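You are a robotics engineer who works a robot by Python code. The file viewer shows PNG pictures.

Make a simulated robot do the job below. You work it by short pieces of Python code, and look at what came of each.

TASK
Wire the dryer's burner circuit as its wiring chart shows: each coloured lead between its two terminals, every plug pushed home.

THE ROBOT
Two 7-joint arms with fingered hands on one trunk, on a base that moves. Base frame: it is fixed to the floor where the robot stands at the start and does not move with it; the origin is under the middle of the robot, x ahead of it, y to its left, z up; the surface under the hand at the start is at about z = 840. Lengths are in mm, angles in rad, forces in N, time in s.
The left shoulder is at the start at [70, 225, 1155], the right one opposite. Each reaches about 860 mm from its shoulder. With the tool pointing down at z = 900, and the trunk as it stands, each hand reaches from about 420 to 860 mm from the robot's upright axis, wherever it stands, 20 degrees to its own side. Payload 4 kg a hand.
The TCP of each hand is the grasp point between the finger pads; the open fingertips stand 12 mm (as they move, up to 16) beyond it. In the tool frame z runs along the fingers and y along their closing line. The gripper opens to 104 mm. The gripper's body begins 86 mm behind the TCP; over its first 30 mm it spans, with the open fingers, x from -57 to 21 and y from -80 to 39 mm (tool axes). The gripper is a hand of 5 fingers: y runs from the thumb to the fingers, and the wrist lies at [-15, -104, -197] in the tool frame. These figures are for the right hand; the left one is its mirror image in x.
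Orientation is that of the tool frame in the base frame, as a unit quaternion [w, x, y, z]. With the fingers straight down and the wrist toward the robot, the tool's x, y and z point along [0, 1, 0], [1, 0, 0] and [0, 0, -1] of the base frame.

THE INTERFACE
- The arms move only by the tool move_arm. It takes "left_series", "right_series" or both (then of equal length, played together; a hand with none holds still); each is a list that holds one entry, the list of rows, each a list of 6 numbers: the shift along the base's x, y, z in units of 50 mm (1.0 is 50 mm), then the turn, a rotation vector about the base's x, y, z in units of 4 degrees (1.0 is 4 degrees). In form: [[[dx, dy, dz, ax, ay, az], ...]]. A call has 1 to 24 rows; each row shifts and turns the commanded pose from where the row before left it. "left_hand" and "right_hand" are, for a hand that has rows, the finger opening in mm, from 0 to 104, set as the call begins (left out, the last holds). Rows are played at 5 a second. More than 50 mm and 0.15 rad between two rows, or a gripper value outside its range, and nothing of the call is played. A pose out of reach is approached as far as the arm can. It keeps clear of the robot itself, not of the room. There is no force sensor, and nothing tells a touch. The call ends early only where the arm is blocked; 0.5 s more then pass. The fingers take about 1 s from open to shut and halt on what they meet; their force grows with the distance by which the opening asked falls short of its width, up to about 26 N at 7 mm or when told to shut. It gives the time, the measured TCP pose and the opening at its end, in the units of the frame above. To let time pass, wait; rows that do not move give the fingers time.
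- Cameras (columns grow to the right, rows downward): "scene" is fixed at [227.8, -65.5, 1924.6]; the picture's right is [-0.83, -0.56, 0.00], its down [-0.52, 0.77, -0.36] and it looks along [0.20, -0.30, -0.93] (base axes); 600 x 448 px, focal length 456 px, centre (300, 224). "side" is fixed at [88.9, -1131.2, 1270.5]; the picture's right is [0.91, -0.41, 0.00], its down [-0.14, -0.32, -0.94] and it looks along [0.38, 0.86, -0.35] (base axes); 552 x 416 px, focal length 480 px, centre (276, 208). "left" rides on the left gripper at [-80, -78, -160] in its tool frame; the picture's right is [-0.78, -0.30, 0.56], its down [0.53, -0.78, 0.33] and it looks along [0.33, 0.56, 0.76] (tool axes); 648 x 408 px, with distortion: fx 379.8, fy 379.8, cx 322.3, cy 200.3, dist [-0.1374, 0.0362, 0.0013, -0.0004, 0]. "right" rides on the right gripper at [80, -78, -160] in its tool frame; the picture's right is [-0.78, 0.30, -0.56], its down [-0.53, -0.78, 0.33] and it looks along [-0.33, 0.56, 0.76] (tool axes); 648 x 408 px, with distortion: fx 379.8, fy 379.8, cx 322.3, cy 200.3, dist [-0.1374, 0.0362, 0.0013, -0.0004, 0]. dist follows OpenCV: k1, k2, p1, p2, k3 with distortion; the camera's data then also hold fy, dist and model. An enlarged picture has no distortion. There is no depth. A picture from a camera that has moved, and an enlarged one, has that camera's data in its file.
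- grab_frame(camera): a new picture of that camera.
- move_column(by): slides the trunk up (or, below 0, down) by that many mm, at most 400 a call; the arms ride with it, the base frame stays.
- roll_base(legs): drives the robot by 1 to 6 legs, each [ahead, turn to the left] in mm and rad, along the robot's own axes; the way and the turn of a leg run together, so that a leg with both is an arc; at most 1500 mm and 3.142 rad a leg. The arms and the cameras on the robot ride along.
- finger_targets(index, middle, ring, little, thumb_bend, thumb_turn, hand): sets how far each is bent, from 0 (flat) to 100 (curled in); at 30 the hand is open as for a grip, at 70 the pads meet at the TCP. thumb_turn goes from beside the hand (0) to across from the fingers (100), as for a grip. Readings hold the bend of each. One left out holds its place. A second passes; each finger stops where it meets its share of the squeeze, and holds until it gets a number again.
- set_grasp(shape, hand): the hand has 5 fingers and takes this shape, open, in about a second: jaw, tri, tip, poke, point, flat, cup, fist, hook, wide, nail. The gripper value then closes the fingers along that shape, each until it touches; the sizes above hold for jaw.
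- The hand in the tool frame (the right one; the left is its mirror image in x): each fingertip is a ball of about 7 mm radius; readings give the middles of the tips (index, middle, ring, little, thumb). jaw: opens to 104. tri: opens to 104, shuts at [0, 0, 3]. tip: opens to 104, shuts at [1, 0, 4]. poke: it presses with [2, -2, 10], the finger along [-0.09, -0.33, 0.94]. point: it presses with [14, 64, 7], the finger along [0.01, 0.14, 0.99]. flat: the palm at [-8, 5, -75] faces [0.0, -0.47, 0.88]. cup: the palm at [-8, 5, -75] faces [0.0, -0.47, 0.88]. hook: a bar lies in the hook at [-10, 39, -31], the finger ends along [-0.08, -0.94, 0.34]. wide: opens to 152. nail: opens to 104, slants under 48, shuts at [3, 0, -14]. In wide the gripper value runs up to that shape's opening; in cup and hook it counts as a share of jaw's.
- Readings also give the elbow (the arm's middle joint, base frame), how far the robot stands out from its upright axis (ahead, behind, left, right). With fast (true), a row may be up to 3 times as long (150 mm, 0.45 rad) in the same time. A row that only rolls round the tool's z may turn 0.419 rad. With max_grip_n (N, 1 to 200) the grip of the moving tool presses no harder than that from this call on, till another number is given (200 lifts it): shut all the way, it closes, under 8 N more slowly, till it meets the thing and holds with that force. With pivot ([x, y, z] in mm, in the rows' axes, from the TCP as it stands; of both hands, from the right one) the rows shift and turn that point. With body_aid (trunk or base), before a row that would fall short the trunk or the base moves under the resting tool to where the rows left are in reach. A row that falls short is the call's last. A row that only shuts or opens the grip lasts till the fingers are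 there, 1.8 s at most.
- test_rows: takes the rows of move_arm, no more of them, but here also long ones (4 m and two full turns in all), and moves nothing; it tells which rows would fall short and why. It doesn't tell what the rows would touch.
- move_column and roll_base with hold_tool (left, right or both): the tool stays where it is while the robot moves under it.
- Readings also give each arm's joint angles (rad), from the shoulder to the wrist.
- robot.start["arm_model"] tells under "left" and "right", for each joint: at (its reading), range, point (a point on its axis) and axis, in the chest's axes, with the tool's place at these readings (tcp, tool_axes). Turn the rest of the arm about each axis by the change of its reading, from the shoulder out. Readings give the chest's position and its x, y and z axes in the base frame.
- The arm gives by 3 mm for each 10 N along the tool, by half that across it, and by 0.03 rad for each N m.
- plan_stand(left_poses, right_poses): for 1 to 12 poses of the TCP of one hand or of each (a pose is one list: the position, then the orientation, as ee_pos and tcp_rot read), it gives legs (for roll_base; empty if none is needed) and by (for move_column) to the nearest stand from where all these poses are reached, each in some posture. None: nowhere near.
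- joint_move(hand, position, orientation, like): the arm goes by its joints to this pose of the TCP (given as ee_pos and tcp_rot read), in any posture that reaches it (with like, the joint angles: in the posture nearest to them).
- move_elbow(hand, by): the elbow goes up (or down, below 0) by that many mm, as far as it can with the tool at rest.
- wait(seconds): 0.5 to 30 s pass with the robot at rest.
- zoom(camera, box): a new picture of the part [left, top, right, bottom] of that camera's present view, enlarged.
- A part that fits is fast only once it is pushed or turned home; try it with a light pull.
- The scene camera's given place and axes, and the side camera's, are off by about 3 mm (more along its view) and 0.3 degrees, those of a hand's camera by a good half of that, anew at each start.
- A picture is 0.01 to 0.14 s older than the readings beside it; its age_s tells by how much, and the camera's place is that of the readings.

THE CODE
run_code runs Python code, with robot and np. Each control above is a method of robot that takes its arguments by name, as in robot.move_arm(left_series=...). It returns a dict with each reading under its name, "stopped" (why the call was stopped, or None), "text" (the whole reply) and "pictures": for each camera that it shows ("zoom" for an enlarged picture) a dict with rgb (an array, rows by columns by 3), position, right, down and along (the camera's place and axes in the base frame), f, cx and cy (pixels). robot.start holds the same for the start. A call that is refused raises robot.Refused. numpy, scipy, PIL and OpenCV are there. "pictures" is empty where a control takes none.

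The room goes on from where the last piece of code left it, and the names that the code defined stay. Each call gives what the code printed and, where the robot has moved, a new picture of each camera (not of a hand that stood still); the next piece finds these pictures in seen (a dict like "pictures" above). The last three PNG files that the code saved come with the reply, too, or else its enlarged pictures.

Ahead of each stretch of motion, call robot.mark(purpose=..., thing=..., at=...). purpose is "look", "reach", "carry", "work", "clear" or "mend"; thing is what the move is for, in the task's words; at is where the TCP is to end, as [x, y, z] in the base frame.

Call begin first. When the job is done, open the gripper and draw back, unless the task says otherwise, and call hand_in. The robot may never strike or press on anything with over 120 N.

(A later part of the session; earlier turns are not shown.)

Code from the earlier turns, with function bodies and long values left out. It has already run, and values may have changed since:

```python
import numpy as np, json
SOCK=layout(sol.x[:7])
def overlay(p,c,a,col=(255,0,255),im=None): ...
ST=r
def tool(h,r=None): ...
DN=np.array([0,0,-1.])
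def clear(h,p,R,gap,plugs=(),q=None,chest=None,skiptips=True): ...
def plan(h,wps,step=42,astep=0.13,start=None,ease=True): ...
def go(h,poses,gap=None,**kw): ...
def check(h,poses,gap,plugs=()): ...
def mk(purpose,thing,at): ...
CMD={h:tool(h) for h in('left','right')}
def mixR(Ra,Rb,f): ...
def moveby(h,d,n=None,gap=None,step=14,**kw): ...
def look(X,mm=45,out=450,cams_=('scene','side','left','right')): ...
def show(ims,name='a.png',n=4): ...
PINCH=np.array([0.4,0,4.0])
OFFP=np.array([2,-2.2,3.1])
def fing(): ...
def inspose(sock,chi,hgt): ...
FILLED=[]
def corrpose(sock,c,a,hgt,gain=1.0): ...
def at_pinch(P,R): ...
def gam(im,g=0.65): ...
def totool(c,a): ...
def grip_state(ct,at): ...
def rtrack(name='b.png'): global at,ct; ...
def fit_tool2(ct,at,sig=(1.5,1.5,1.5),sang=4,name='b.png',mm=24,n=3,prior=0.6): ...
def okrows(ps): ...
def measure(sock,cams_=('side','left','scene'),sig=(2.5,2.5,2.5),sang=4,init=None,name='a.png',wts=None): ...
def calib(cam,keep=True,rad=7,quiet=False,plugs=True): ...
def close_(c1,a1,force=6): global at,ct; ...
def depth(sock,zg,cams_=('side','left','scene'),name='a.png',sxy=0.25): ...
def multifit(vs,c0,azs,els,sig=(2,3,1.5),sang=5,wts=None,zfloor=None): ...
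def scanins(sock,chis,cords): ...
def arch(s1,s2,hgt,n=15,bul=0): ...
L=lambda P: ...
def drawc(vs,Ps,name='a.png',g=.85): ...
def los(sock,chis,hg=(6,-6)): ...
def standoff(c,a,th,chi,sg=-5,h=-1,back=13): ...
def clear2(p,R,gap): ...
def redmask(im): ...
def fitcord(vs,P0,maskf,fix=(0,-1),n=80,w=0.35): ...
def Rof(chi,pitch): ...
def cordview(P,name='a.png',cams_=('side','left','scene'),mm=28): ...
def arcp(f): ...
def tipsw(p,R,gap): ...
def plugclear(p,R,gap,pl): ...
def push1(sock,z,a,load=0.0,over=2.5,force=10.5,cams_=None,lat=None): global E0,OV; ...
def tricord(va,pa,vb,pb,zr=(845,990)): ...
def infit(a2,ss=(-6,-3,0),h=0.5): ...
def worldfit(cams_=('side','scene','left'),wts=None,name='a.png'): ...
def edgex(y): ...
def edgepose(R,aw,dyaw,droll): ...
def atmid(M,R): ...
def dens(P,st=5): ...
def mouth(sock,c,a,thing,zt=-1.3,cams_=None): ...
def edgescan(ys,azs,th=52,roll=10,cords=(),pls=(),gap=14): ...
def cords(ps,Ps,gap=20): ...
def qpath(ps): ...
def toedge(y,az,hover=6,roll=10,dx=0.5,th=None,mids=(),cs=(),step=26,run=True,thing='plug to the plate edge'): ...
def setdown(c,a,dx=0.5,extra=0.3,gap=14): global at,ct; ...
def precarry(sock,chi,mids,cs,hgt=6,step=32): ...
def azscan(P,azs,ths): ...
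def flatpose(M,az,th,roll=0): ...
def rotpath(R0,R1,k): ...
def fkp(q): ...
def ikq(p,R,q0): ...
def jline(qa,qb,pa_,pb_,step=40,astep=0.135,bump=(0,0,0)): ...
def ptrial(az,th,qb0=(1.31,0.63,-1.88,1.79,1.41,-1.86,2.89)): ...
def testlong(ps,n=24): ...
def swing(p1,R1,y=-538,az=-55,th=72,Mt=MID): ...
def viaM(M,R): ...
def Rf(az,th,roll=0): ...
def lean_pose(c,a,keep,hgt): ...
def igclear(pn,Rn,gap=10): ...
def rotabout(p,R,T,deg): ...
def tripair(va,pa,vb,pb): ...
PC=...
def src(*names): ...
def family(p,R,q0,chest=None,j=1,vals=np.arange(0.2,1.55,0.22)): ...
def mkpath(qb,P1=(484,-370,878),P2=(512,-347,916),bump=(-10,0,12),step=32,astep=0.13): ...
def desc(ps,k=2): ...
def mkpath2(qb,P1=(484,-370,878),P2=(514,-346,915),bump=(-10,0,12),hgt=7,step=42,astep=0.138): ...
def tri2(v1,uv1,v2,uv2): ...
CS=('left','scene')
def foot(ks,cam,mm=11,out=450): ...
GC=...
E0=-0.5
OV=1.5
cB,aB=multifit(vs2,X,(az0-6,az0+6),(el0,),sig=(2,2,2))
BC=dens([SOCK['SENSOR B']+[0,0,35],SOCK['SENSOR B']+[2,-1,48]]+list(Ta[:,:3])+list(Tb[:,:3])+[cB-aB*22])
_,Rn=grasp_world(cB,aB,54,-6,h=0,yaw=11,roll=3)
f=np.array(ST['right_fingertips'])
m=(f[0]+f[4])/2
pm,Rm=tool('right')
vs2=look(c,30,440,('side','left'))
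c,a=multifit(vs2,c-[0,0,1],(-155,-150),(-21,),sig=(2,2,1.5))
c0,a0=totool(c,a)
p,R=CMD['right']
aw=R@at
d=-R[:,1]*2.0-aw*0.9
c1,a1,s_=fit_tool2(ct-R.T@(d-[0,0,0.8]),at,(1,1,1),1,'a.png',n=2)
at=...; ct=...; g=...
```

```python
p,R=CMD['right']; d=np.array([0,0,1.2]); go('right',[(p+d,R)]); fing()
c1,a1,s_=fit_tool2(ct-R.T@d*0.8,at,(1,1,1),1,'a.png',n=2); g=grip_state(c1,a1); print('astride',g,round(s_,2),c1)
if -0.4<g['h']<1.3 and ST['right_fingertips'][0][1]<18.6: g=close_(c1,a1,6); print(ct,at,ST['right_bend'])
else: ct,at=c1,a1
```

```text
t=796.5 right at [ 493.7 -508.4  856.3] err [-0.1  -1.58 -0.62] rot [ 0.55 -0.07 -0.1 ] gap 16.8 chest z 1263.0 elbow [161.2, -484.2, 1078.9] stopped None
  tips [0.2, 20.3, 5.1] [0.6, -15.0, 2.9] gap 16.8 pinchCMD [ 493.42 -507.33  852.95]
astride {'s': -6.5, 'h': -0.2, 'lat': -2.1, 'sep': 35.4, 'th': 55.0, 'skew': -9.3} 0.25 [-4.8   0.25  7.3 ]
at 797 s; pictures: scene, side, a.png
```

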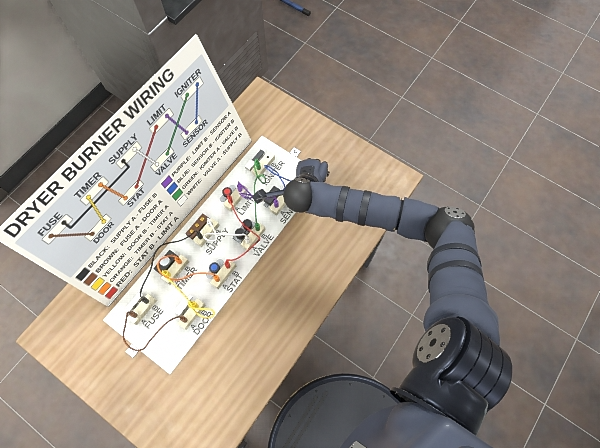

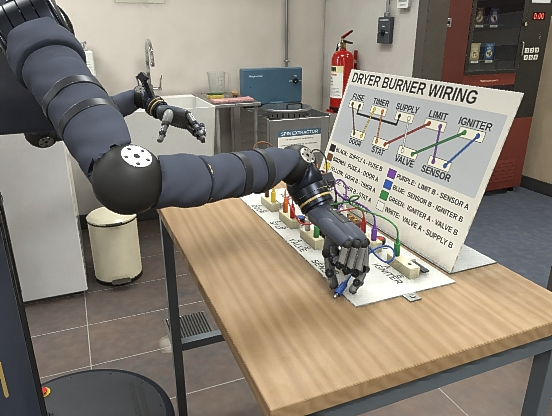

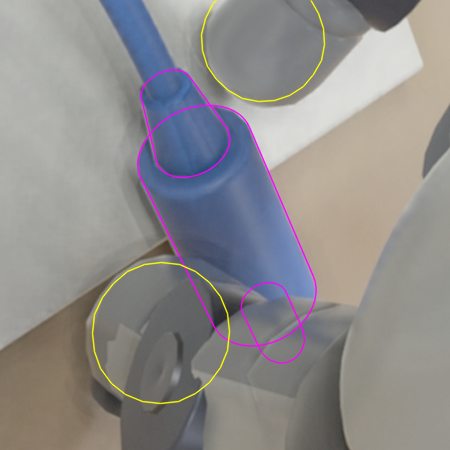

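```python
R=CMD['right'][1]; d=np.array([0,0,0.6]); moveby('right',d,2,gap=0,max_grip_n=6); fing(); print(ST['right_bend'])
f=np.array(ST['right_fingertips']); m=(f[0]+f[4])/2
a0=np.array([-np.sin(np.radians(55)),-0.1,np.cos(np.radians(55))]); a0/=np.linalg.norm(a0); ct,at,s_=fit_tool2(m+a0*6.3,a0,(1.1,0.5,1.1),4,'b.png',mm=22); g=grip_state(ct,at); print(g,round(s_,3),ct,at)
vs2=look(c,30,440,('side','left')); c,a=multifit(vs2,c+[0.5,-1,0.5],(-155,-150),(-21,),sig=(2,2,1.5)); show([overlay(p,c,a,im=gam(p['rgb'],.7)) for p in vs2],'a.png')
```

```text
t=798.0 right at [ 494.4 -506.2  857.9] err [0.6  0.62 0.38] rot [ 0.61  0.06 -0.23] gap 9.5 chest z 1263.0 elbow [161.2, -484.2, 1078.9] stopped None
  tips [1.0, 12.3, 4.1] [-0.2, -9.7, 3.7] gap 9.5 pinchCMD [ 493.42 -507.33  853.55]
[66.0, 97.0, 99.0, 100.0, 68.0, 100.0]
{'s': -7.0, 'h': -1.2, 'lat': -0.8, 'sep': 22.0, 'th': 57.5, 'skew': -8.1} 0.218 [-6.09  0.76  6.66] [-0.84 -0.14  0.53]
   [ 488.21 -511.46  848.67] az -148.9 el -22.4 0.249
   [ 488.15 -511.54  848.61] az -148.9 el -22.5 0.247
at 798 s; pictures: scene, right, side, b.png, a.png
```

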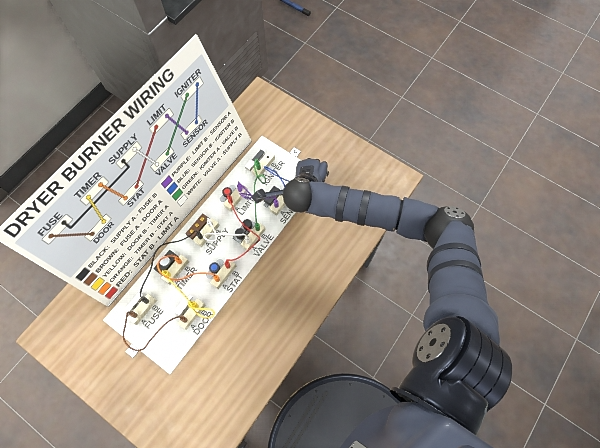

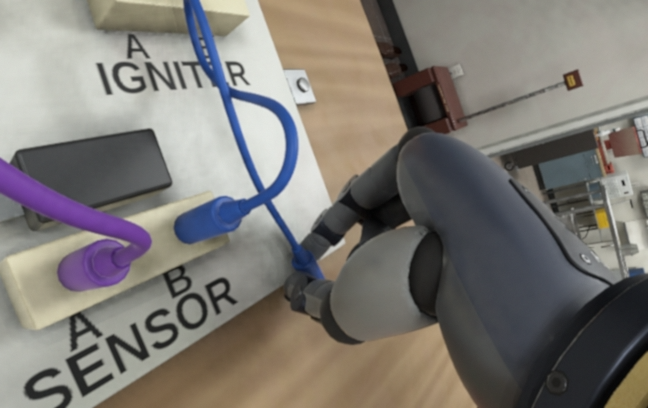

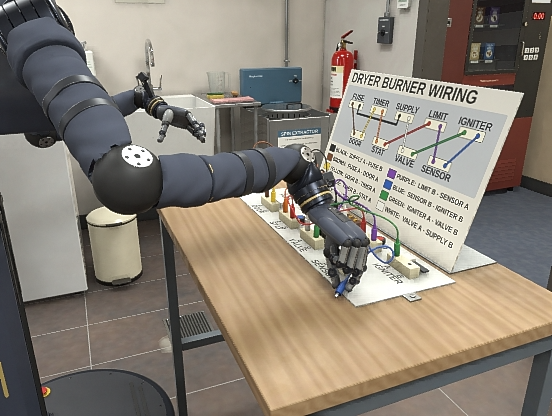

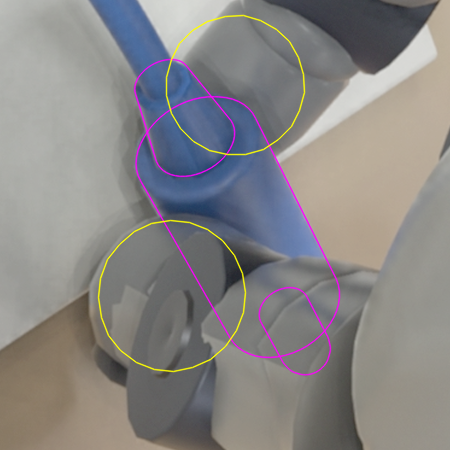

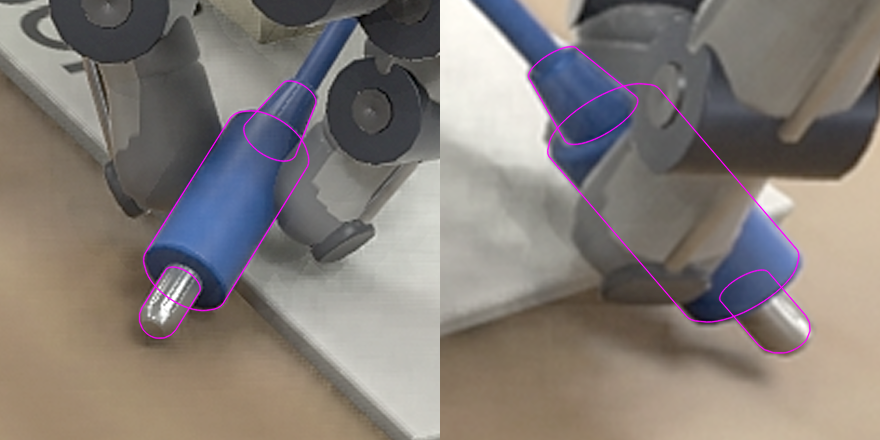

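```python
at=np.array([-np.sin(np.radians(55)),-0.1,np.cos(np.radians(55))]); at/=np.linalg.norm(at); ct=m+at*6.8-np.array([.57,0,.82])*0.9
INH=(ct,at); TH=55.; sock='IGNITER B'; SKIP=[sock]
scanins(sock,(10,20,28,36,45,55),[PC,GC,BC[:14]]); los(sock,(20,28,36,45))
for chi in(20,28,36):
    pe,Re=inspose(sock,chi,0); print(chi,family(pe,Re,[0.2,0.7,-0.1,1.3,0.5,-0.6,1.2],vals=(0.7,0.9,1.05))[:,[1,3,4,5,6]].round(2).tolist(), clear('right',pe-OFFP-[0,0,13],Re,10,FILLED)['table'])
```

```text
10 0.51 blk (17.5, 4) plg (5.7, 3) chart (73.7, 0) [(30.5, 19), (9.7, 3), (-2.0, 5)]
20 0.62 blk (18.3, 6) plg (8.5, 3) chart (71.1, 0) [(52.5, 19), (12.2, 3), (1.9, 5)]
28 0.72 blk (17.4, 6) plg (10.4, 3) chart (69.2, 0) [(69.7, 18), (14.2, 3), (7.2, 5)]
36 0.79 blk (16.6, 6) plg (12.7, 3) chart (67.4, 0) [(81.7, 5), (16.6, 3), (14.2, 5)]
45 0.85 blk (16.1, 6) plg (15.6, 3) chart (63.9, 1) [(90.0, 5), (19.4, 3), (23.1, 5)]
55 0.85 blk (16.1, 6) plg (18.9, 3) chart (60.2, 1) [(97.9, 3), (22.7, 3), (33.4, 5)]
20 [[-4, -10], [15, 3], [-8, -6]] 0.63
28 [[-6, -10], [15, 4], [-10, -7]] 0.72
36 [[-15, -12], [15, 4], [-9, -8]] 0.79
45 [[-15, -14], [16, 5], [-8, -8]] 0.85
20 [[0.7, 1.39, -0.07, -0.52, 1.96], [0.9, 1.39, -0.19, -0.55, 2.39], [1.05, 1.39, -0.26, -0.59, 2.74]] (24.2, 13)
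28 [[0.7, 1.34, 0.31, -0.39, 1.52], [0.9, 1.34, 0.01, -0.35, 2.11], [1.05, 1.34, -0.25, -0.38, 2.63]] (24.2, 13)
36 [[0.7, 1.26, 0.88, -0.36, 0.88], [0.9, 1.26, 0.62, -0.21, 1.44], [1.05, 1.26, -0.12, -0.16, 2.43]] (24.2, 13)
at 798 s; pictures: none, as the robot has not moved
```

```python
chi=52; mids=[((494,-512,874),0.1),((512,-548,905),0.5),((560,-566,925),0.85),((605,-548,925),0.98)]
ps=precarry(sock,chi,mids,[PC,GC,BC[:14]],step=30); print(testlong(ps)[:60]); print(qpath(ps)[::2].round(2))
for p,R in ps[::2]:
    a_=R@at; print(np.round(p+R@PINCH),round(np.degrees(np.arctan2(a_[1],a_[0]))),round(np.degrees(np.arcsin(np.clip(a_[2],-1,1)))),np.round(p+R@[85,-86,-172]))
```

```text
(16, 0.51, {'table': (27.9, 1, 0), 'chart': (67.4, 1, 15), 'blocks': (36.1, 10, 15), 'plugs': (20.4, 3, 15)}) [(19.2, 0), (22.7, 15), (35.7, 15)]
[ 0.3   0.81 -0.08  1.03  1.78 -0.52 -0.01]
pin {'table': 12.5, 'chart': 82.4, 'blocks': 6.0, 'plugs': 34.0} [122, 49, 78]
every row is in reach
right fingertips at the last pose, as 
[[ 0.35  0.99 -0.54  1.65  0.31 -1.5   1.29]
 [ 0.18  1.15 -0.4   1.71  0.48 -1.21  1.35]
 [-0.03  1.29 -0.26  1.68  0.66 -0.83  1.39]
 [-0.11  1.35 -0.23  1.55  0.92 -0.46  1.27]
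 [ 0.03  1.31 -0.36  1.35  1.78 -0.24  0.47]
 [ 0.18  1.   -0.12  1.12  1.94 -0.49  0.01]
 [ 0.28  0.88 -0.14  1.06  1.85 -0.49  0.01]
 [ 0.3   0.82 -0.1   1.03  1.8  -0.51 -0.01]]
[ 494. -510.  863.] -149 -24 [ 535. -366. 1016.]
[ 500. -524.  885.] -147 -37 [ 504. -405. 1061.]
[ 509. -541.  899.] -145 -50 [ 473. -451. 1089.]
[ 528. -554.  912.] -143 -63 [ 454. -496. 1103.]
[ 554. -564.  922.] -141 -76 [ 445. -541. 1105.]
[ 600. -550.  925.] -139 -88 [ 465. -556. 1091.]
[ 632. -516.  913.] -139 -90 [ 492. -528. 1075.]
[ 636. -510.  903.] -139 -90 [ 497. -522. 1064.]
at 798 s; pictures: scene, side
```

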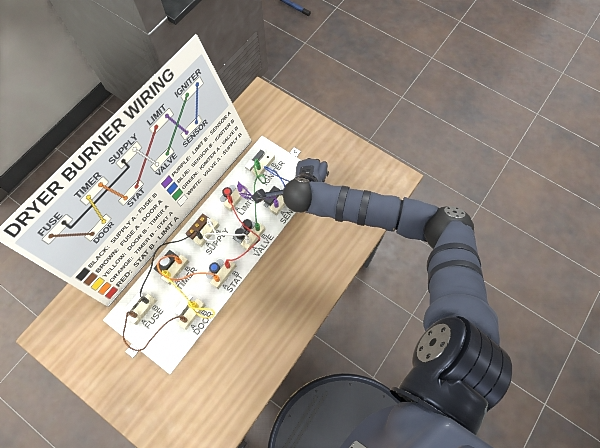

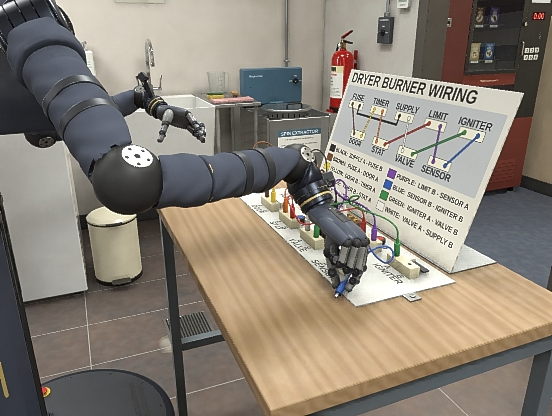

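```python
if okrows(ps):
    mk('carry','blue lead, second plug to IGNITER B',ps[-1][0]); go('right',ps[:11]); PS=ps[11:]; fing(); print(np.round(ST['right_joint angles'],2))
    ct,at,s_=fit_tool2(ct,at,(1.0,0.6,1.0),6,'b.png',mm=24); print(grip_state(ct,at),round(s_,2))
    vs=look([595,-495,905],105,640,('side','scene','left')); show([gam(v['rgb'],.8) for v in vs],'a.png')
```

```text
t=800.9 right at [ 595.4 -551.7  924.7] err [-1.88  1.03 -2.4 ] rot [0.18 0.01 0.45] gap 8.0 chest z 1263.4 elbow [121.6, -496.3, 1080.7] stopped None
  tips [1.0, 12.3, 4.1] [-0.2, -9.7, 3.7] gap 8.0 pinchCMD [ 599.56 -550.18  925.  ]
[ 0.18  0.97 -0.09  1.11  1.92 -0.52  0.  ]
{'s': -7.3, 'h': -1.1, 'lat': -1.1, 'sep': 22.0, 'th': 63.8, 'skew': -9.6} 0.27
at 801 s; pictures: scene, right, side, b.png, a.png
```

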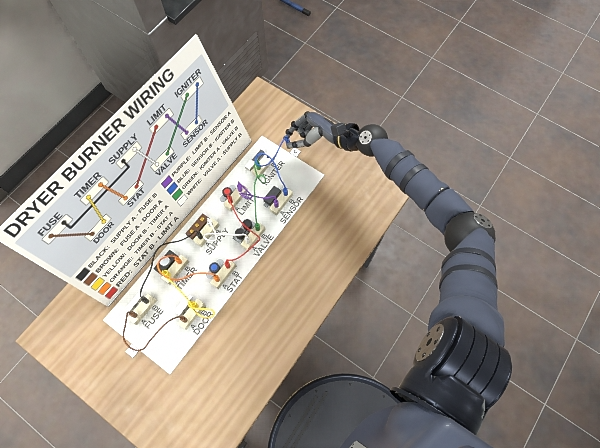

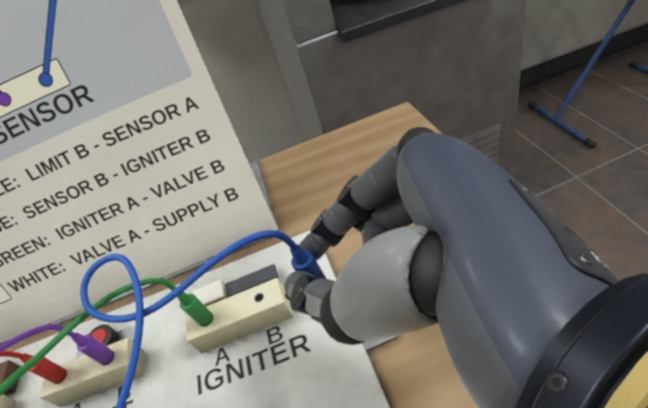

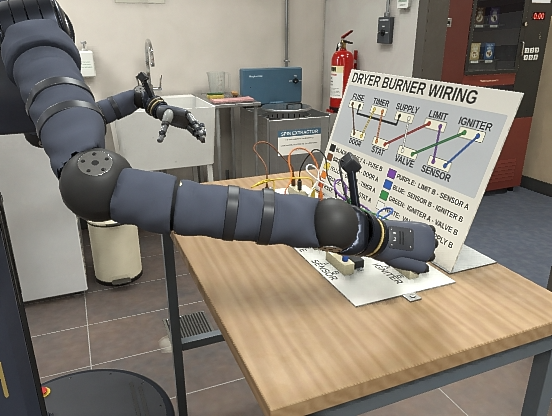

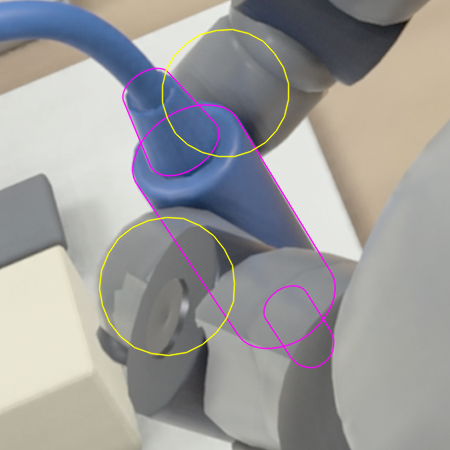

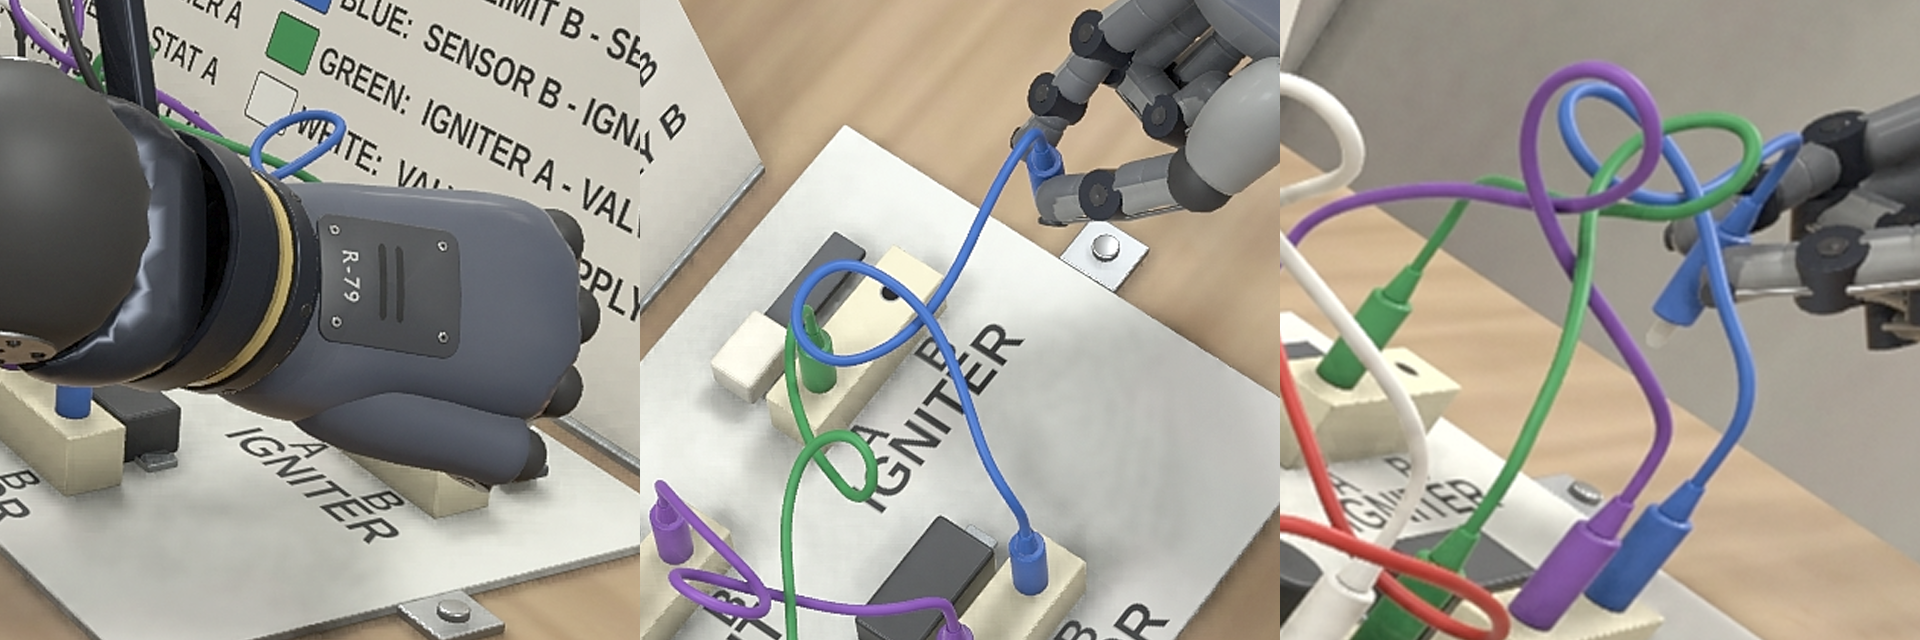

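```python
a_=np.array([-np.sin(np.radians(58.5)),-0.12,np.cos(np.radians(58.5))]); a_/=np.linalg.norm(a_); INH=(ct,a_); TH=58.5
_,Re=inspose(sock,52,6); INH=(ct,at); pe=SOCK[sock]+[0,0,6]+OFFP-Re@(ct+at*22.3); P=pe+Re@PINCH; p0,R0=CMD['right']
ps=plan('right',[at_pinch(P+[-8,-10,15],mixR(R0,Re,0.9)),(pe,Re,10)],step=24,astep=0.11); print(check('right',ps,10,FILLED),cords(ps,[GC],10),qpath(ps)[-1].round(2),clear('right',pe-OFFP-[0,0,20],Re,10,FILLED))
if okrows(ps):
    mk('carry','blue lead, second plug to IGNITER B',pe); go('right',ps); fing(); print(np.round(ST['right_joint angles'],2)); calib('left')
    rtrack(); print(grip_state(ct,at)); INH=(ct,at); c,a=measure(sock,CS,sig=(2.5,2.5,2.5),sang=2.5)
    pm,Rm=tool('right'); aw=Rm@at; cw=pm-OFFP+Rm@ct; print('kin tip',cw+aw*22.3-SOCK[sock],np.degrees(aw[:2]))
```

```text
(6, 0.94, {'table': (43.1, 13, 5), 'chart': (66.4, 1, 5), 'blocks': (32.8, 10, 5), 'plugs': (18.9, 3, 5)}) [(20.9, 5)] [ 0.31  0.72  0.04  0.97  1.79 -0.59 -0.14] {'table': (20.0, 13), 'chart': (61.2, 1), 'blocks': (12.6, 6), 'plugs': (16.9, 3)}
t=802.4 right at [ 636.2 -511.3  901.9] err [-1.13 -1.19 -1.25] rot [0.16 0.33 0.2 ] gap 8.0 chest z 1264.1 elbow [160.9, -454.0, 1042.1] stopped None
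  tips [1.0, 12.3, 4.1] [-0.2, -9.7, 3.7] gap 8.0 pinchCMD [ 639.72 -507.38  901.42]
[ 0.31  0.78 -0.07  0.97  1.94 -0.54 -0.18]
calib left [ 0.06 -0.18  0.08  0.03 -0.    0.  ] {'FUSE A*': 0.1, 'DOOR A*': 0.1, 'SUPPLY A*': 0.2, 'FUSE B*': 0.2, 'DOOR B*': 0.9, 'TIMER A*': 0.9, 'STAT A*': 0.5, 'TIMER B*': 0.4}
  in-hand shift [-0.1  -0.11  0.  ] turn 1.3 th 63.6 score 0.22
{'s': -7.4, 'h': -1.2, 'lat': -1.2, 'sep': 22.0, 'th': 63.6, 'skew': -10.8}
tip-socket [2.88 3.66 6.69] lean deg (tip toward x,y) [1.08 6.55] score 0.24
kin tip [-1.76 -0.71  4.68] [-6.58 -1.34]
at 803 s; pictures: scene, right, side, b.png, a.png
```

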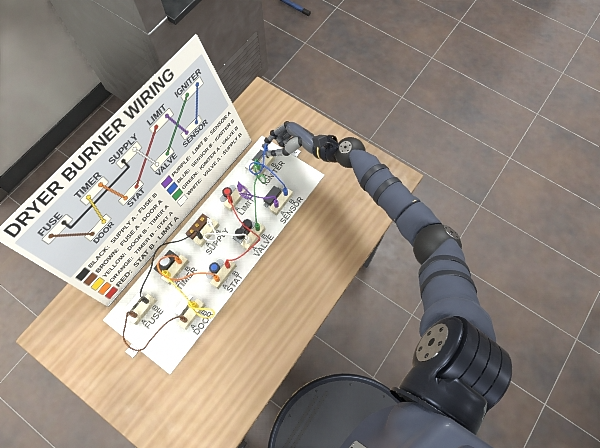

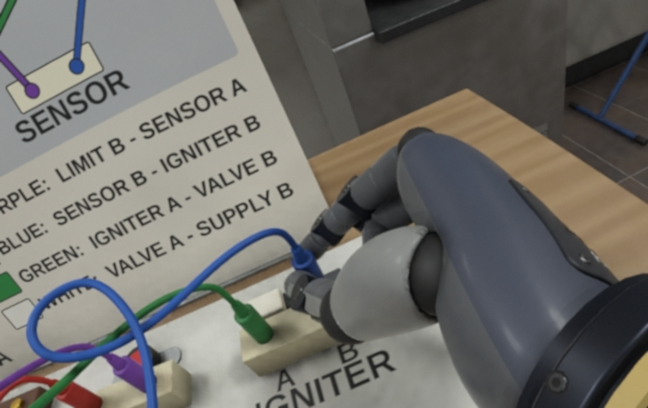

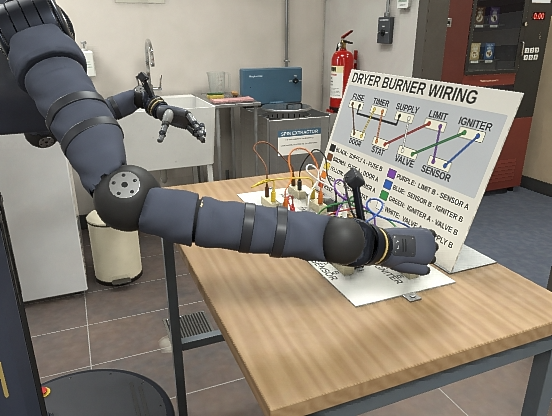

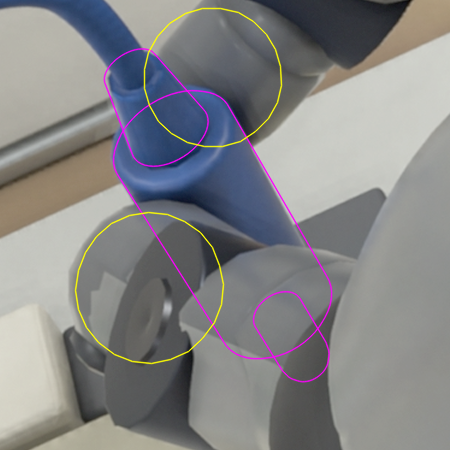

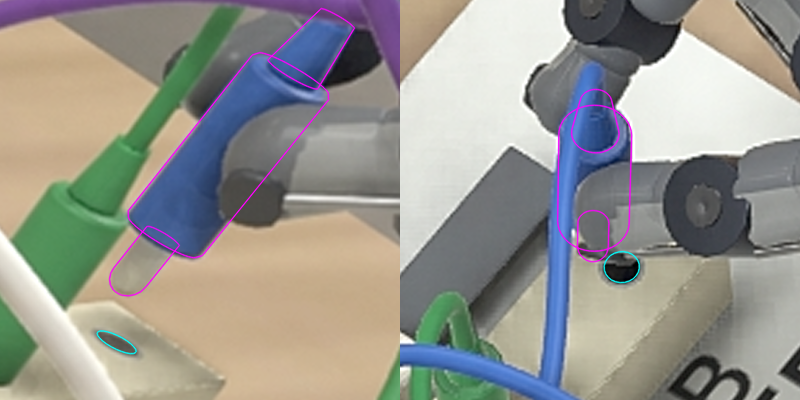

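```python
pm,Rm=tool('right'); c0,a0=Rm.T@(c+OFFP-pm),Rm.T@a; print(grip_state(c0,a0))
c_,a_,s_=fit_tool2(ct*0.5+c0*0.5,a0,(1.5,1.0,1.5),1.5,'b.png',mm=22); print(grip_state(c_,a_),round(s_,3),np.degrees((Rm@a_)[:2]))
for ly in(0,4,8):
    a0=np.array([np.radians(3.4-ly*0.36),np.radians(ly),-1]); a0/=np.linalg.norm(a0); r_=measure(sock,CS,init=(c,a0),sig=(1.5,1.5,1.5),sang=1.5,name='a.png' if ly==4 else 'c.png')
```

```text
{'s': -5.2, 'h': -0.4, 'lat': -0.3, 'sep': 22.0, 'th': 52.5, 'skew': -9.6}
{'s': -5.4, 'h': -1.8, 'lat': -1.3, 'sep': 22.0, 'th': 56.0, 'skew': -6.6} 0.259 [1.37 1.97]
tip-socket [3.12 3.06 6.56] lean deg (tip toward x,y) [1.6  5.39] score 0.24
tip-socket [3.04 3.21 6.57] lean deg (tip toward x,y) [1.41 5.59] score 0.24
tip-socket [3.14 3.13 6.57] lean deg (tip toward x,y) [1.67 5.23] score 0.24
at 803 s; pictures: b.png, a.png, c.png
```

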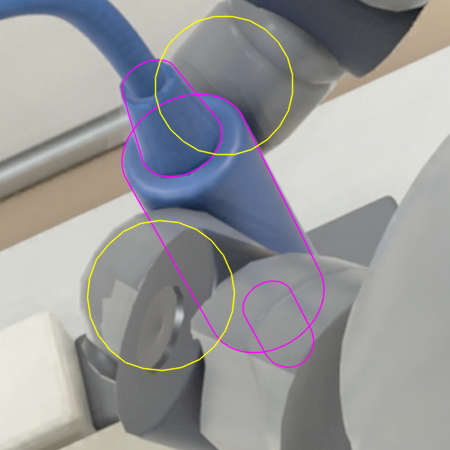

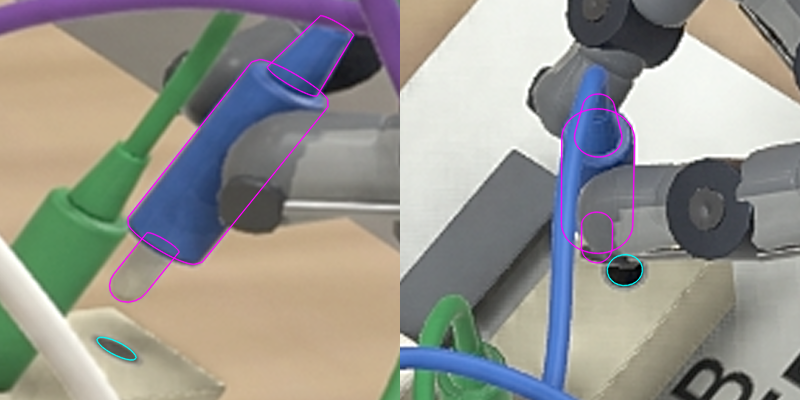

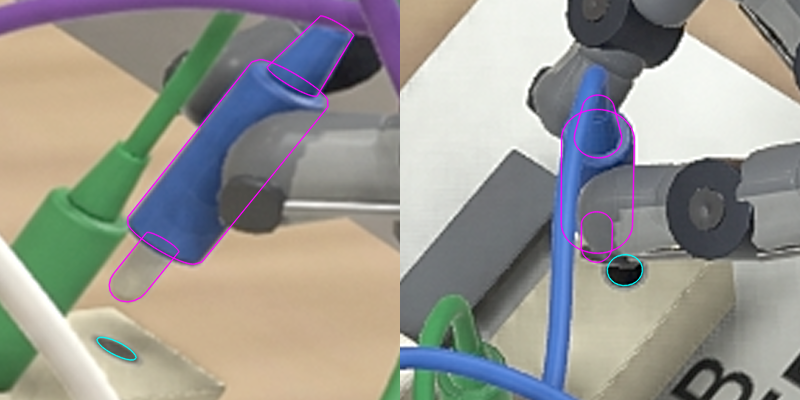

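```python
ct,at=c_,a_; a0=np.array([np.radians(2.0),np.radians(3.6),-1]); a0/=np.linalg.norm(a0); c,a=measure(sock,CS,init=(c,a0),sig=(1.5,1.5,1.5),sang=0.4,name='c.png')
pc,Rc=corrpose(sock,c,a,2.0,0.95); p,R=CMD['right']; print(pc-p)
mk('work','blue lead into IGNITER B',pc-[0,0,11.5]); go('right',[((p+pc)/2+(pc-p)*[.3,.3,0],mixR(R,Rc,.7)),(pc,Rc)]); fing(); calib('left',quiet=True)
c,a=measure(sock,CS,init=(SOCK[sock]+[0,0,24.3],DN),sig=(1.5,1.5,1.5),sang=2)
```

```text
tip-socket [3.62 1.31 6.09] lean deg (tip toward x,y) [2.38 2.74] score 0.23
[-2.4   0.09 -3.96]
t=803.4 right at [ 633.3 -510.7  897.5] err [-1.62 -0.68 -1.7 ] rot [0.73 0.12 0.28] gap 8.0 chest z 1264.1 elbow [157.8, -466.3, 1056.9] stopped None
  tips [1.0, 12.3, 4.1] [-0.2, -9.7, 3.7] gap 8.0 pinchCMD [ 637.24 -507.38  897.25]
tip-socket [ 1.76 -1.21  0.9 ] lean deg (tip toward x,y) [ 0.98 -1.81] score 0.22
at 803 s; pictures: scene, right, side, c.png, a.png
```

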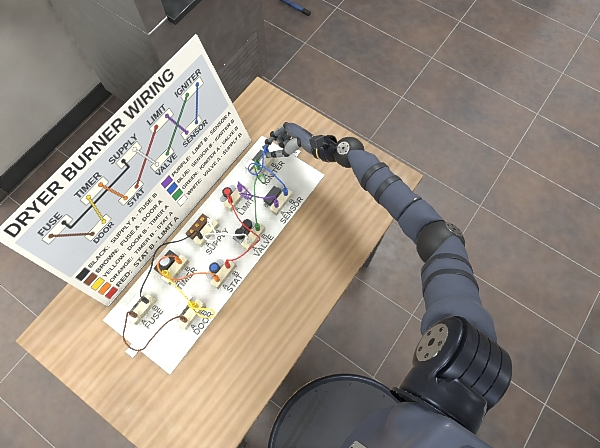

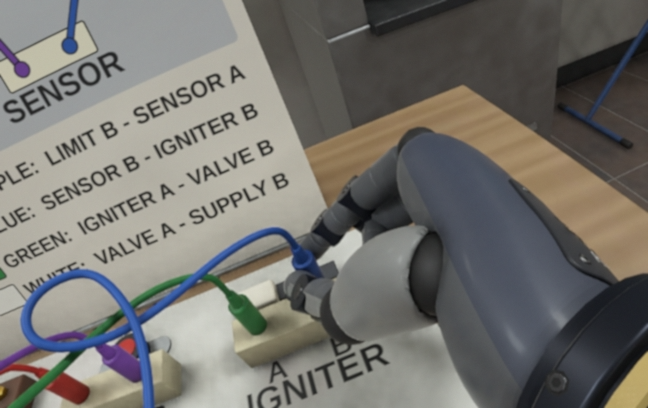

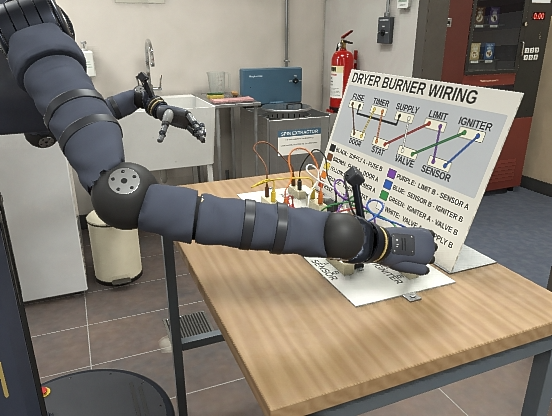

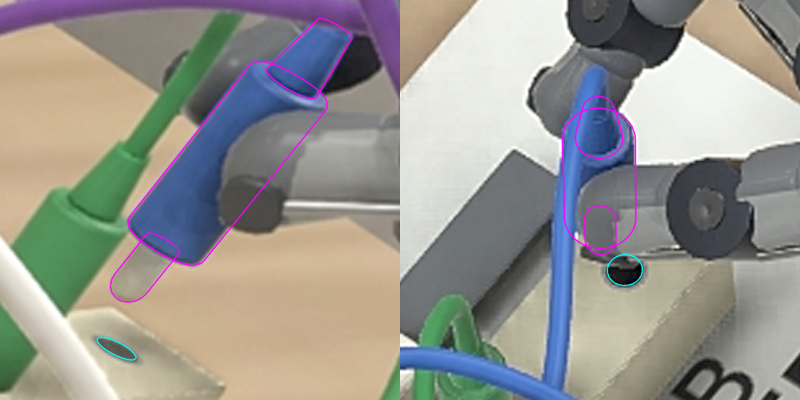

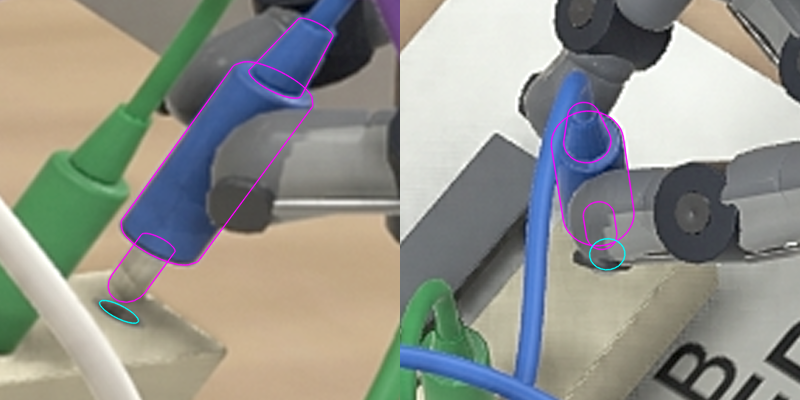

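```python
p,R=CMD['right']; d=np.array([-1.5,0.7,0])
go('right',[(p+d+[0,0,-0.1],R),(p+d+[0,0,-2.5],R)]); fing(); calib('left',quiet=True)
z,c,a=depth(sock,-1.3,CS,sxy=0.8); ct,at,s_=fit_tool2(ct,at,(1,0.6,1),1.5,'b.png',mm=22); print(grip_state(ct,at),round(s_,2))
```

```text
t=804.0 right at [ 633.  -510.2  896.5] err [-0.42 -0.88 -0.2 ] rot [0.73 0.12 0.28] gap 7.5 chest z 1264.1 elbow [158.7, -462.3, 1050.0] stopped None
  tips [1.0, 12.3, 4.1] [0.9, -9.7, 2.9] gap 7.5 pinchCMD [ 635.74 -506.68  894.75]
depth: tip-socket [-0.15  0.31 -0.48] lean [-0.02 -2.29] score 0.24
{'s': -5.8, 'h': -1.2, 'lat': -0.9, 'sep': 22.0, 'th': 55.9, 'skew': -5.6} 0.25
at 804 s; pictures: scene, side, a.png, b.png
```

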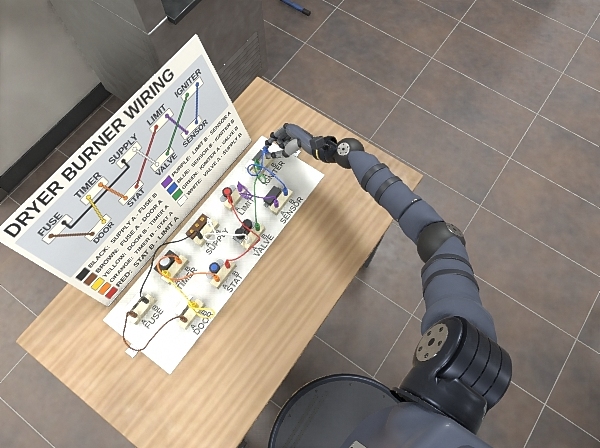

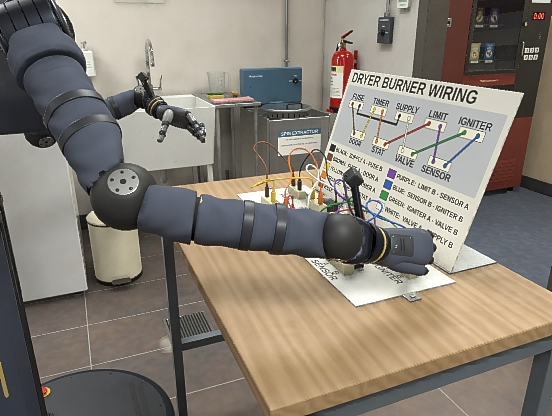

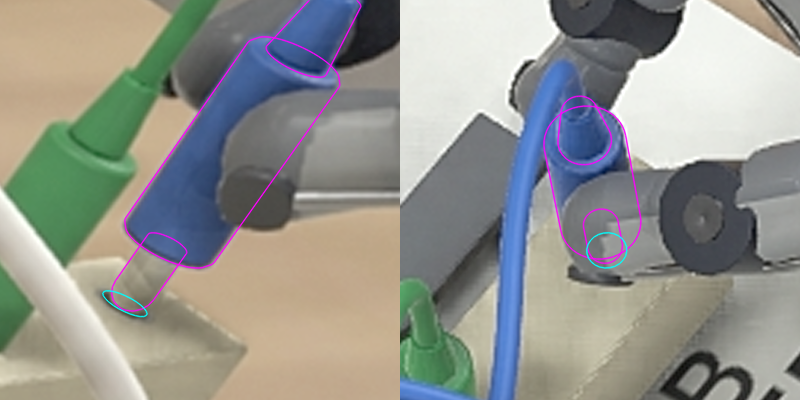

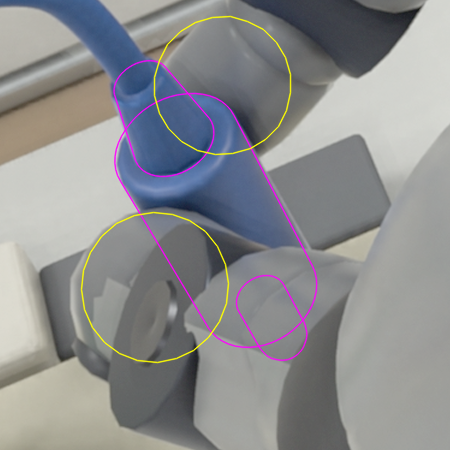

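```python
z,c,a=push1(sock,z,a,over=2.0,force=9.0,cams_=CS,lat=np.array([-0.6,-1.2])); print(E0,OV); calib('left',quiet=True); z,c,a=depth(sock,z,CS)
```

```text
t=805.2 right at [ 633.5 -511.5  888.5] err [ 0.68 -0.98  2.88] rot [ 0.81 -0.37  0.07] gap 6.5 chest z 1264.4 elbow [164.1, -456.3, 1047.7] stopped None
  tips [1.0, 12.3, 4.1] [2.9, -9.0, 2.6] gap 6.5 pinchCMD [ 635.14 -507.88  883.67]
depth: tip-socket [-0.02  0.14 -4.87] lean [-1.83  1.76] score 0.21
  in-hand shift [1.37 0.62 0.38] turn 2.3 th 55.5 score 0.19
{'s': -5.6, 'h': -0.7, 'lat': -0.2, 'sep': 21.4, 'th': 55.5, 'skew': -7.8}
-0.1985525630605025 2.0
depth: tip-socket [-0.2   0.19 -4.43] lean [-1.52  1.29] score 0.22
at 805 s; pictures: scene, right, side, b.png, a.png
```

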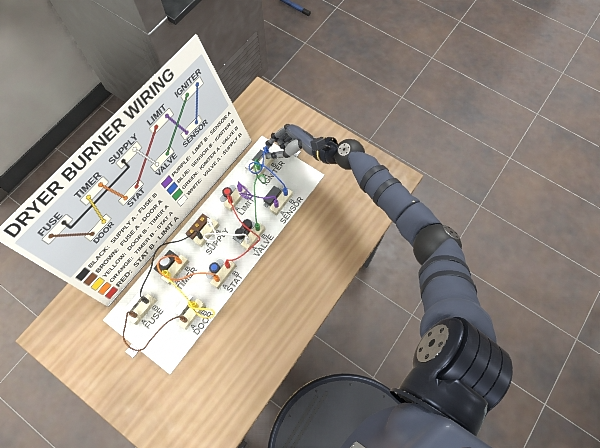

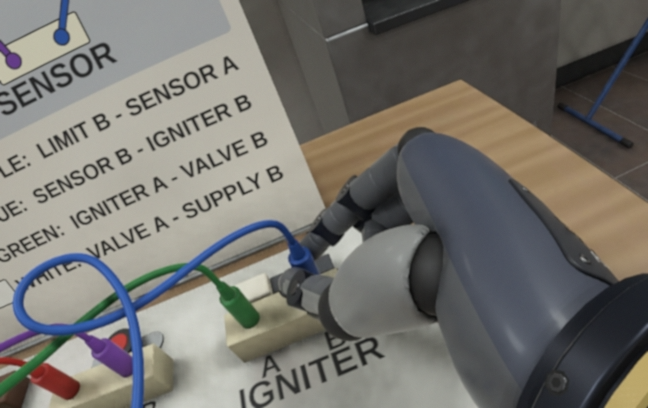

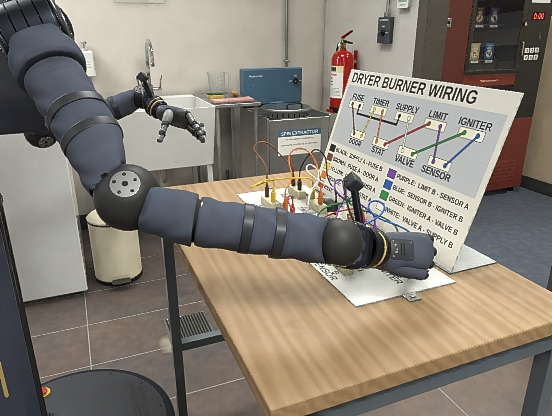

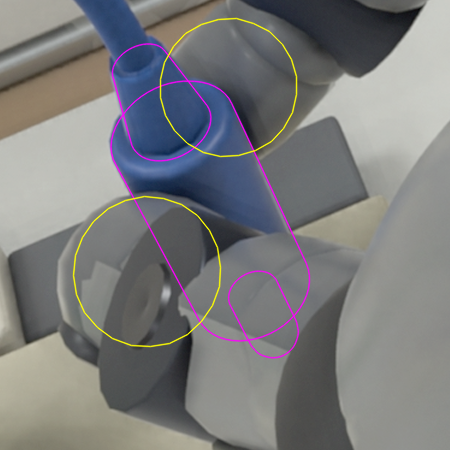

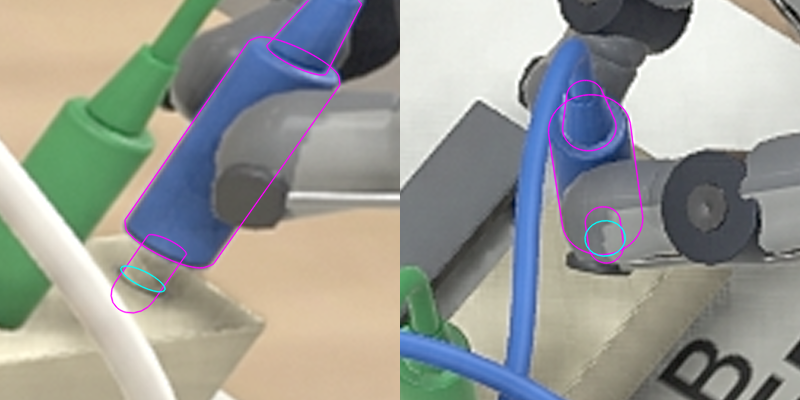

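```python
ZH=CMD['right'][0][2]+OV
def pstep(tgt,force=None,k=14):
    global z,c,a,ct,at
    st=tgt-(ZH-CMD['right'][0][2]); p,R=CMD['right']; n=max(1,int(np.ceil(st/3.2))); L=np.r_[np.clip(a[:2]*k,-1.2,1.2),0]
    kw=dict(gap=0,max_grip_n=force) if force else {}
    go('right',[(p+L*min(1,(i+1)*1.6/n)-[0,0,st*(i+1)/n],R) for i in range(n)],**kw); f=np.array(ST['right_fingertips'])
    calib('left',quiet=True); z,c,a=depth(sock,max(-9.3,z-st*0.6),CS); sl=rtrack(); g=grip_state(ct,at); print('  over',tgt,g,'dx',round(f[0][0]-f[4][0],1))
    return sl<2.6 and g['sep']>16 and abs(f[0][0]-f[4][0])<5
for tg_,fo in((6.0,10.5),(8.5,None),(10.5,None)):
    if not pstep(tg_,fo) or z<-9.6: break
show(foot([sock,'IGNITER A'],'left',13),'c.png')
```

```text
t=806.0 right at [ 632.1 -512.3  888.7] err [-0.35 -2.1   7.08] rot [ 0.78 -0.56  0.05] gap 7.6 chest z 1264.4 elbow [161.4, -453.5, 1047.7] stopped None
depth: tip-socket [-0.25  0.33 -5.51] lean [-0.66  1.43] score 0.2
  in-hand shift [ 0.33 -0.06  0.18] turn 3.9 th 56.5 score 0.23
  over 6.0 {'s': -5.3, 'h': -0.4, 'lat': -0.4, 'sep': 21.4, 'th': 56.5, 'skew': -11.6} dx -1.9
t=806.6 right at [ 635.  -510.9  884.2] err [ 2.71 -1.05  5.08] rot [ 0.72 -0.42  0.02] gap 7.7 chest z 1264.3 elbow [162.6, -455.3, 1041.4] stopped None
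depth: tip-socket [-0.13 -0.07 -8.65] lean [-1.59 -0.74] score 0.18
  in-hand shift [ 0.03  0.15 -0.06] turn 1.5 th 57.6 score 0.21
  over 8.5 {'s': -5.2, 'h': -0.4, 'lat': -0.3, 'sep': 21.4, 'th': 57.6, 'skew': -10.5} dx -1.9
t=807.3 right at [ 633.1 -512.2  884.2] err [ 1.2  -2.17  7.08] rot [ 0.79 -0.59  0.33] gap 7.7 chest z 1265.9 elbow [165.3, -448.6, 1043.8] stopped None
depth: tip-socket [-0.01  0.04 -9.78] lean [ 0.62 -0.13] score 0.18
  in-hand shift [-0.22 -0.03 -0.09] turn 0.2 th 57.8 score 0.21
  over 10.5 {'s': -5.2, 'h': -0.6, 'lat': -0.2, 'sep': 21.8, 'th': 57.8, 'skew': -10.4} dx -1.8
at 807 s; pictures: scene, right, side, a.png, b.png, c.png
```

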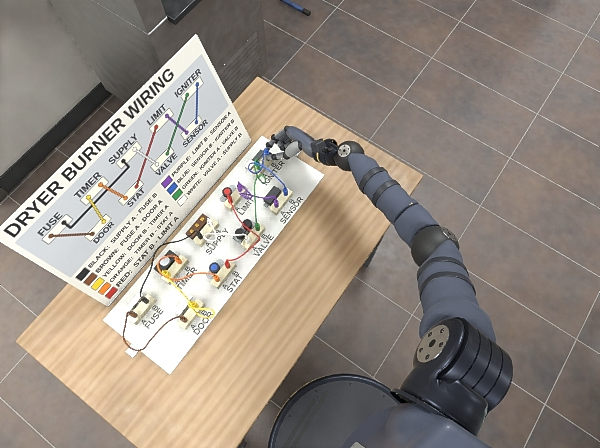

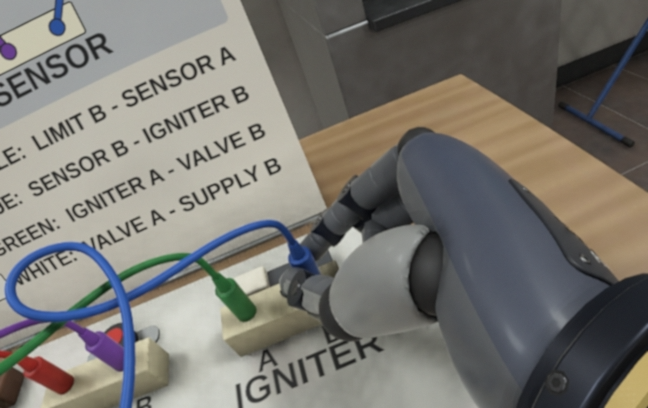

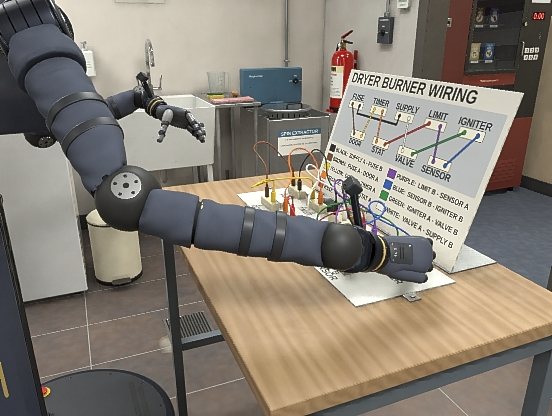

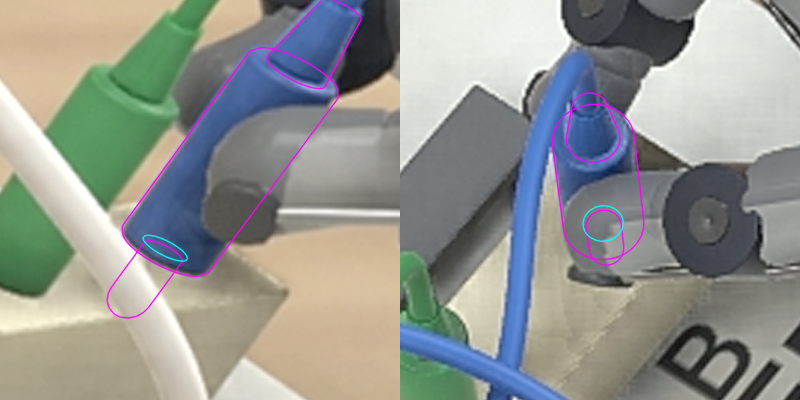

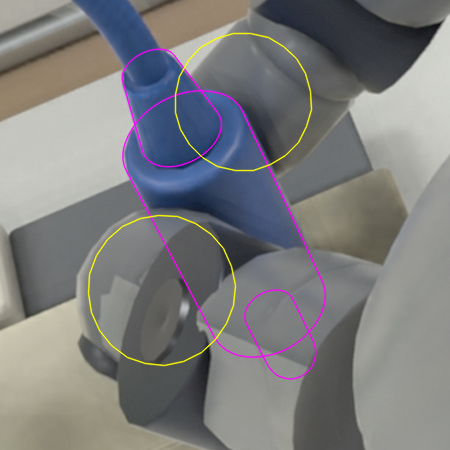

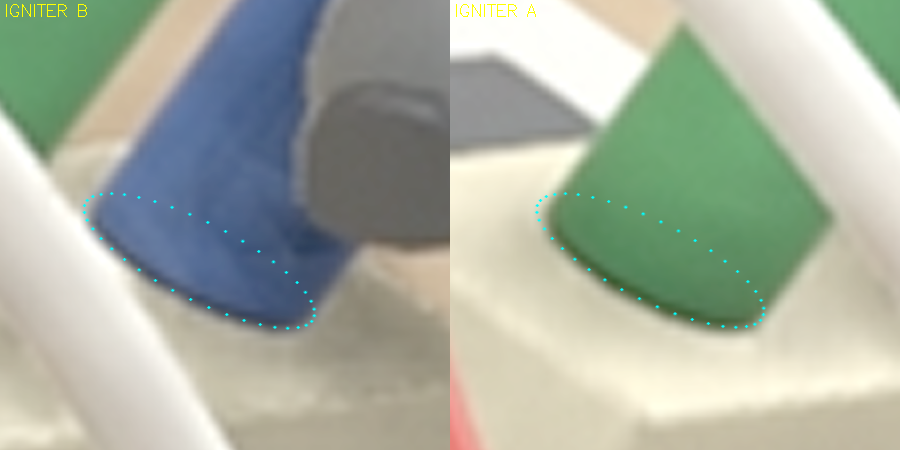

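```python
moveby('right',[0.8,0.7,11.3],4); fing(); calib('left',quiet=True)
z,c,a=depth(sock,-9.5,CS); show(foot([sock,'IGNITER A'],'left',13),'b.png')
```

```text
t=808.5 right at [ 631.1 -510.2  886.3] err [-1.6  -0.87 -2.12] rot [0.68 0.21 0.3 ] gap 7.4 chest z 1264.4 elbow [158.1, -455.0, 1046.7] stopped None
  tips [1.0, 12.3, 4.1] [0.0, -9.9, 3.2] gap 7.4 pinchCMD [ 635.02 -506.69  886.47]
depth: tip-socket [ 0.34 -0.28 -9.1 ] lean [ 3.19 -1.67] score 0.19
at 808 s; pictures: scene, side, a.png, b.png
```

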